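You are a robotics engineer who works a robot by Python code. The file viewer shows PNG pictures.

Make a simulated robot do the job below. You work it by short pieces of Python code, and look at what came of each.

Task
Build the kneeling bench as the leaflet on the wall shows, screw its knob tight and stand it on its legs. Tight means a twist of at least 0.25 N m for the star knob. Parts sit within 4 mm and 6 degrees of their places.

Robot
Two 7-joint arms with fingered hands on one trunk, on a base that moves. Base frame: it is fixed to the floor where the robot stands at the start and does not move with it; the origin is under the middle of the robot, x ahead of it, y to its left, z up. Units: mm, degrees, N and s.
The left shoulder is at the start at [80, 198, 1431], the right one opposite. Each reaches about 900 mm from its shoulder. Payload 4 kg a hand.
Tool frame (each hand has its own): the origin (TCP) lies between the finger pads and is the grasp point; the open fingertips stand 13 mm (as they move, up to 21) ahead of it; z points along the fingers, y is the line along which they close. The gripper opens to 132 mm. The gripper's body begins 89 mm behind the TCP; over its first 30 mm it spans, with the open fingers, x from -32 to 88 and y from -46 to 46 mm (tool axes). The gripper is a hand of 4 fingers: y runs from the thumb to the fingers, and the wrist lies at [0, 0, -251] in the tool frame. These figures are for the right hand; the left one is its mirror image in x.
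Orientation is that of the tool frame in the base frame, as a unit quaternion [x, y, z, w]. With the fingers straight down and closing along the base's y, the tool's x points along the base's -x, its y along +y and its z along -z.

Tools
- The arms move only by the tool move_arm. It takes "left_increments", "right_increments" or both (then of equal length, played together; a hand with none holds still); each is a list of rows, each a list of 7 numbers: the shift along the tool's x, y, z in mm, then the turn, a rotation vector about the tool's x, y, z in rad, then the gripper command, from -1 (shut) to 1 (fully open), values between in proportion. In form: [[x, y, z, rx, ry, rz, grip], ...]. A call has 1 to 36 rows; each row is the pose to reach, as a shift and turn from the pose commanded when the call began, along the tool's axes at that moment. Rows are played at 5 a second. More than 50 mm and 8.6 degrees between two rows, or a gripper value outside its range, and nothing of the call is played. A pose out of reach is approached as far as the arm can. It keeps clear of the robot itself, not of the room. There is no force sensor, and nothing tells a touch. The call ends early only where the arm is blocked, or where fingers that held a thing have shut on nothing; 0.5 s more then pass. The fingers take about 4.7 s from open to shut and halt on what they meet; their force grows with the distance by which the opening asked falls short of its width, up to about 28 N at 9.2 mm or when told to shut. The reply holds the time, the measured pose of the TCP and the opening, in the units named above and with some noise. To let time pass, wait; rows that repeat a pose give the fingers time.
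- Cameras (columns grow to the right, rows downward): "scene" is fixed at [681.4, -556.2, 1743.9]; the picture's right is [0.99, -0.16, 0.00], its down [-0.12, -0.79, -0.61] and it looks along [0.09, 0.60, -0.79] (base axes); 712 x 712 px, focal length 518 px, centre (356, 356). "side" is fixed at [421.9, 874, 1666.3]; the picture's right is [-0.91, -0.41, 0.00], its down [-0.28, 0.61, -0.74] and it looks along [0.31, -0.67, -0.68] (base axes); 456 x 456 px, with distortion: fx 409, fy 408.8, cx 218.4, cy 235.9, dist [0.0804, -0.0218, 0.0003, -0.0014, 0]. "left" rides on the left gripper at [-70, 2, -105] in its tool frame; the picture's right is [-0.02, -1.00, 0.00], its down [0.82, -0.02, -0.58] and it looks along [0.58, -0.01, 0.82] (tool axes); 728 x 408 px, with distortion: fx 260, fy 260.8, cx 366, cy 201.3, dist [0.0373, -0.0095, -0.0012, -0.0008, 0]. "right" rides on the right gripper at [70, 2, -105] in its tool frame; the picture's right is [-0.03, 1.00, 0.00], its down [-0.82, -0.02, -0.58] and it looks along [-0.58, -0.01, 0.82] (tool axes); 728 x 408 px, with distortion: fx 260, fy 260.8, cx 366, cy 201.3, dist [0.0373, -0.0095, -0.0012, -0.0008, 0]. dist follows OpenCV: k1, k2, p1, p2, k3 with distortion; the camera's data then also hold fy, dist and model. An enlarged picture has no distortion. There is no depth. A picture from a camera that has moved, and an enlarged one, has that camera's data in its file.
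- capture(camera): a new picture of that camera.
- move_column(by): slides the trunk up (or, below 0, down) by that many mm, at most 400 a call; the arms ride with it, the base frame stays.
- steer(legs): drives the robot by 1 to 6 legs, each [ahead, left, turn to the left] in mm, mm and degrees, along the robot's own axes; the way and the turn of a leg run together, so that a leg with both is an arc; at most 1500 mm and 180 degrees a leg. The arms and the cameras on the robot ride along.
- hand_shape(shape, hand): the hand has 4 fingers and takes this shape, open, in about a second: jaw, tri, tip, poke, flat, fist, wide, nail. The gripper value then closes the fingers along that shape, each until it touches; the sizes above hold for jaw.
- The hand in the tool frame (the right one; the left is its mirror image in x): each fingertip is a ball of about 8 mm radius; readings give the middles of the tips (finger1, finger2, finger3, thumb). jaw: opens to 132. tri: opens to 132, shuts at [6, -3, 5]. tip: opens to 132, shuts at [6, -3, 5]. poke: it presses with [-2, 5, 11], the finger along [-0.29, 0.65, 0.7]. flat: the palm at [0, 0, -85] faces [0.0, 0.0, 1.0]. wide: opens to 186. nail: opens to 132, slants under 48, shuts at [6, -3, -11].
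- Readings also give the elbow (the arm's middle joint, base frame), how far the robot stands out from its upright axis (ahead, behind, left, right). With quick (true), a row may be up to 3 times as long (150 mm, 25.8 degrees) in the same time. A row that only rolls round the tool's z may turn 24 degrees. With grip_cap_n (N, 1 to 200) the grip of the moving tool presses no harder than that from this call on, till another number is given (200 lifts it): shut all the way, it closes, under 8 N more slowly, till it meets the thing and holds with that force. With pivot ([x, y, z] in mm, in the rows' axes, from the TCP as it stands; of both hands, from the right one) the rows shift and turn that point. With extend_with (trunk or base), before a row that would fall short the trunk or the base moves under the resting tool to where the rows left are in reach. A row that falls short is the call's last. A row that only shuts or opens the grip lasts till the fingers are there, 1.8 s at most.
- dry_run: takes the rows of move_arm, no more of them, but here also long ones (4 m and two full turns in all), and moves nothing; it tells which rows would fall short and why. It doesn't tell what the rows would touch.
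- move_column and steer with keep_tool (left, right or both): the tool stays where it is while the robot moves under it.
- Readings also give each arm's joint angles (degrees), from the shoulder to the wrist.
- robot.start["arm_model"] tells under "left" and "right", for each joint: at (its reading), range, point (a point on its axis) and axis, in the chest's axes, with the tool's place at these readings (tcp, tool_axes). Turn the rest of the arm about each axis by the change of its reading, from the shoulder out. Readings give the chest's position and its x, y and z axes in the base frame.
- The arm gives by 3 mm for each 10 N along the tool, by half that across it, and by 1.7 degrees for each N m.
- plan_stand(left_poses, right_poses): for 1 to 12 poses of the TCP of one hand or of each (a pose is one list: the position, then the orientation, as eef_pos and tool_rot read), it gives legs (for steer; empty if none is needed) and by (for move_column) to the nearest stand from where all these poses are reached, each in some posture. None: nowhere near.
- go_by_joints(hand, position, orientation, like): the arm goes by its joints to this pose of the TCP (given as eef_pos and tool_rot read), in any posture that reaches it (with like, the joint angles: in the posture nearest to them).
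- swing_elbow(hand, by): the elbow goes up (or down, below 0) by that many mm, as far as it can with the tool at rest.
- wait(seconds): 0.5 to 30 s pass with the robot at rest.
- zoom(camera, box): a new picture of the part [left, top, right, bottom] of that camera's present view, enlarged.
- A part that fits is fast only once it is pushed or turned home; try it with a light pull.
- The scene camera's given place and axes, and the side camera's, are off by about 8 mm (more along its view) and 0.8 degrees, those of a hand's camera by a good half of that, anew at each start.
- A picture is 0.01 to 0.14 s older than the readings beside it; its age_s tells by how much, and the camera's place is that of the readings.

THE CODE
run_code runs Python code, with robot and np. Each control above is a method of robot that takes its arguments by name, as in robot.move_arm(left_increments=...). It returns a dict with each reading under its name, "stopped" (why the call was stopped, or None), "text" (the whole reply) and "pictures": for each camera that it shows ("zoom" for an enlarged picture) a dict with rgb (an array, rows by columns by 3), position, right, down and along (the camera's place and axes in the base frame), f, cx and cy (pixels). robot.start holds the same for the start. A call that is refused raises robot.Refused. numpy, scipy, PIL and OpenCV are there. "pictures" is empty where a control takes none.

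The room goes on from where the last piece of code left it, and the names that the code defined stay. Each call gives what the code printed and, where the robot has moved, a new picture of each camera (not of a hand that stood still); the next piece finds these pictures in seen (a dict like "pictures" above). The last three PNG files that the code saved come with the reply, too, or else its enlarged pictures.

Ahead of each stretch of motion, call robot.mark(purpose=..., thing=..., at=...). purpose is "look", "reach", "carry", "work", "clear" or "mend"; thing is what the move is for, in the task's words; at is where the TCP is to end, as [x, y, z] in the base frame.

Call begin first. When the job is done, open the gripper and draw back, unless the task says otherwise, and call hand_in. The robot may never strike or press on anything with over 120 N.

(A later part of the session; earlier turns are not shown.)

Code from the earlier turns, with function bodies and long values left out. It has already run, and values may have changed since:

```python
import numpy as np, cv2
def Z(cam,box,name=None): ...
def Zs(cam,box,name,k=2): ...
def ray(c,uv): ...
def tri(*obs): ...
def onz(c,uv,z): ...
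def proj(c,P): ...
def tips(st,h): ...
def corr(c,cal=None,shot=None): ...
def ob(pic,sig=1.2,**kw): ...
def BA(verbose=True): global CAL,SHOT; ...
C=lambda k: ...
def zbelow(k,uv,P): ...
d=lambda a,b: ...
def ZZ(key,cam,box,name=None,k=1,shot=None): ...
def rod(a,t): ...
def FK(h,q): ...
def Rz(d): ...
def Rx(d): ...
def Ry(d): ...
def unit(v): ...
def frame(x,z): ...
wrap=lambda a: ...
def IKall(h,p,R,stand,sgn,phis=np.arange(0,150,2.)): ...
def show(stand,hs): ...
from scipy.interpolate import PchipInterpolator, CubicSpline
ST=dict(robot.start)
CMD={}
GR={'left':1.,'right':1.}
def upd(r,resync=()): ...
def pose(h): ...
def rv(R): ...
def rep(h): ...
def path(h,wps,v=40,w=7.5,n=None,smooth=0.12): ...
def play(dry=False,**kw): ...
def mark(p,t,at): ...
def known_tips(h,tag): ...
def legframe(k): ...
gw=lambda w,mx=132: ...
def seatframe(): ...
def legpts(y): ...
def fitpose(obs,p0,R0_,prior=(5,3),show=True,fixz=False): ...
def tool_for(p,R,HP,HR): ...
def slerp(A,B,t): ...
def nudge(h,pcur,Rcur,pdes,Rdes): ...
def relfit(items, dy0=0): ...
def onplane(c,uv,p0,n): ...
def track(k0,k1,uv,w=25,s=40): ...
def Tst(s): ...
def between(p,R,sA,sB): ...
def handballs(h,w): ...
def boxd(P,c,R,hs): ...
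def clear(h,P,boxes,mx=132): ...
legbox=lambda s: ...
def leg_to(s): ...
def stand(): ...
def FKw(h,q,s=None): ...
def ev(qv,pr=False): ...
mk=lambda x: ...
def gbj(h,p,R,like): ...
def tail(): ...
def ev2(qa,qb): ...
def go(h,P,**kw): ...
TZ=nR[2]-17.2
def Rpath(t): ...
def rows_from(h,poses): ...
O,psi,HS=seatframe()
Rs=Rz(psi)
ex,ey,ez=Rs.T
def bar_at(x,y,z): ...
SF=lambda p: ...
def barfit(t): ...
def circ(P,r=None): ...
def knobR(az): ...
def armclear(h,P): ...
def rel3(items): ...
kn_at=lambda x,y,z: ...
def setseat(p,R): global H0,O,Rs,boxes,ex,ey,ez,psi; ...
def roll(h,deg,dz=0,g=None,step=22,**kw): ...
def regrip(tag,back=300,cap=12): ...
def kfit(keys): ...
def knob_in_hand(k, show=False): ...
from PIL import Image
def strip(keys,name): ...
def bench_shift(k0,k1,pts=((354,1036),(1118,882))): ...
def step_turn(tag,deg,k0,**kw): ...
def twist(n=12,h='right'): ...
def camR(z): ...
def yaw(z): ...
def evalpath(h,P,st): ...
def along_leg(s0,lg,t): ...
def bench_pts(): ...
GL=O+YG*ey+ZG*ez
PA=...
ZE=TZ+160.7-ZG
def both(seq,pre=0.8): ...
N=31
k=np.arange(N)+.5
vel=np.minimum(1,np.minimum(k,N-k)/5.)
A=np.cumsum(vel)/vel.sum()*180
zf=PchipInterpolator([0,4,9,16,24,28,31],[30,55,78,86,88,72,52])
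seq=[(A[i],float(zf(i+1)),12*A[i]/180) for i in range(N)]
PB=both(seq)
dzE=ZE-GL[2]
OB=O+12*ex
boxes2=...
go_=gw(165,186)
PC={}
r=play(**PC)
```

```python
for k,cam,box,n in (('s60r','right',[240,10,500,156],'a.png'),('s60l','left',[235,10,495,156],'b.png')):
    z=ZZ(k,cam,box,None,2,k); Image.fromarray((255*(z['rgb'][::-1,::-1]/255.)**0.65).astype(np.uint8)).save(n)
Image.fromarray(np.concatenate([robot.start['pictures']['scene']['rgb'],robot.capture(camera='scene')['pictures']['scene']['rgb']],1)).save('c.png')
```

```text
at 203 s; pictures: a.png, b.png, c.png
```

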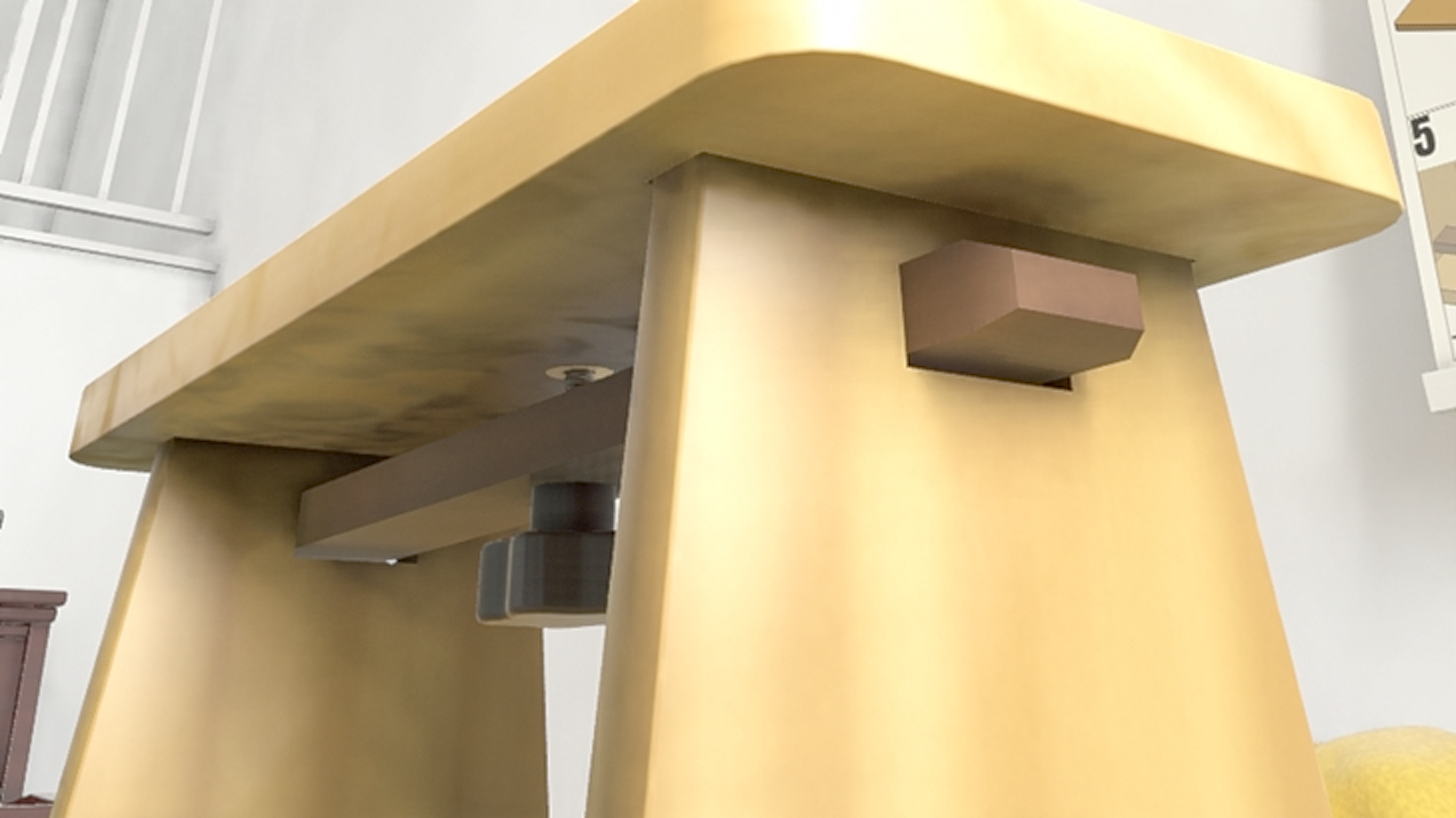

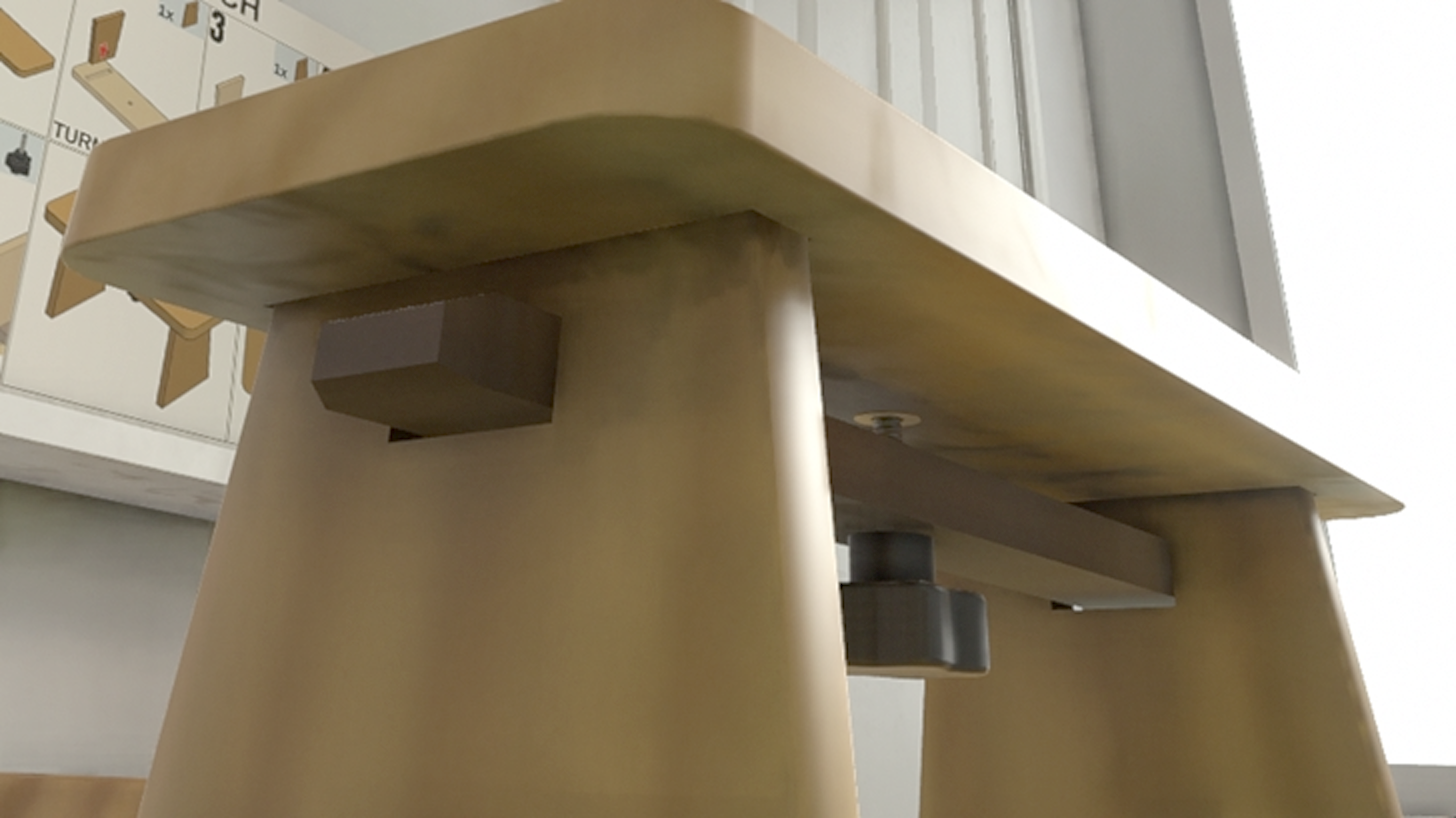

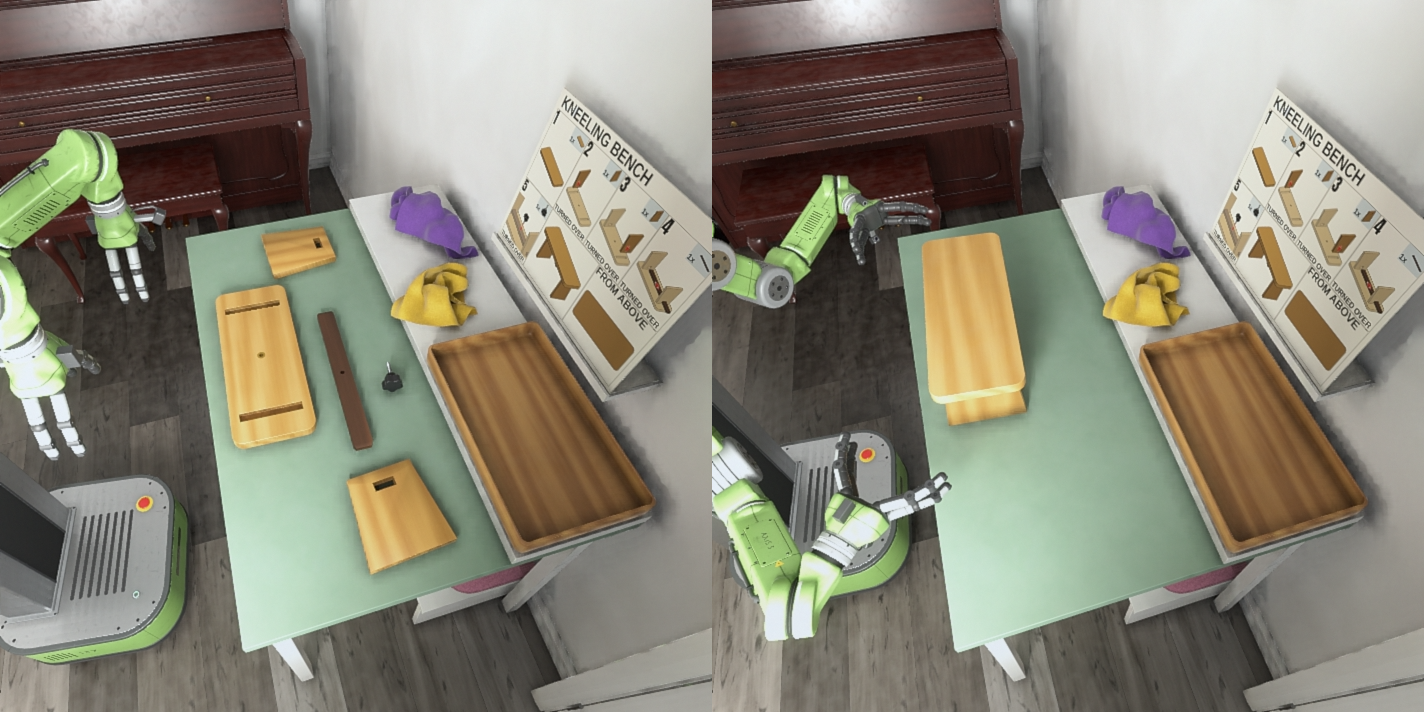

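Request:
hand_in()

```text
Handed in.
```

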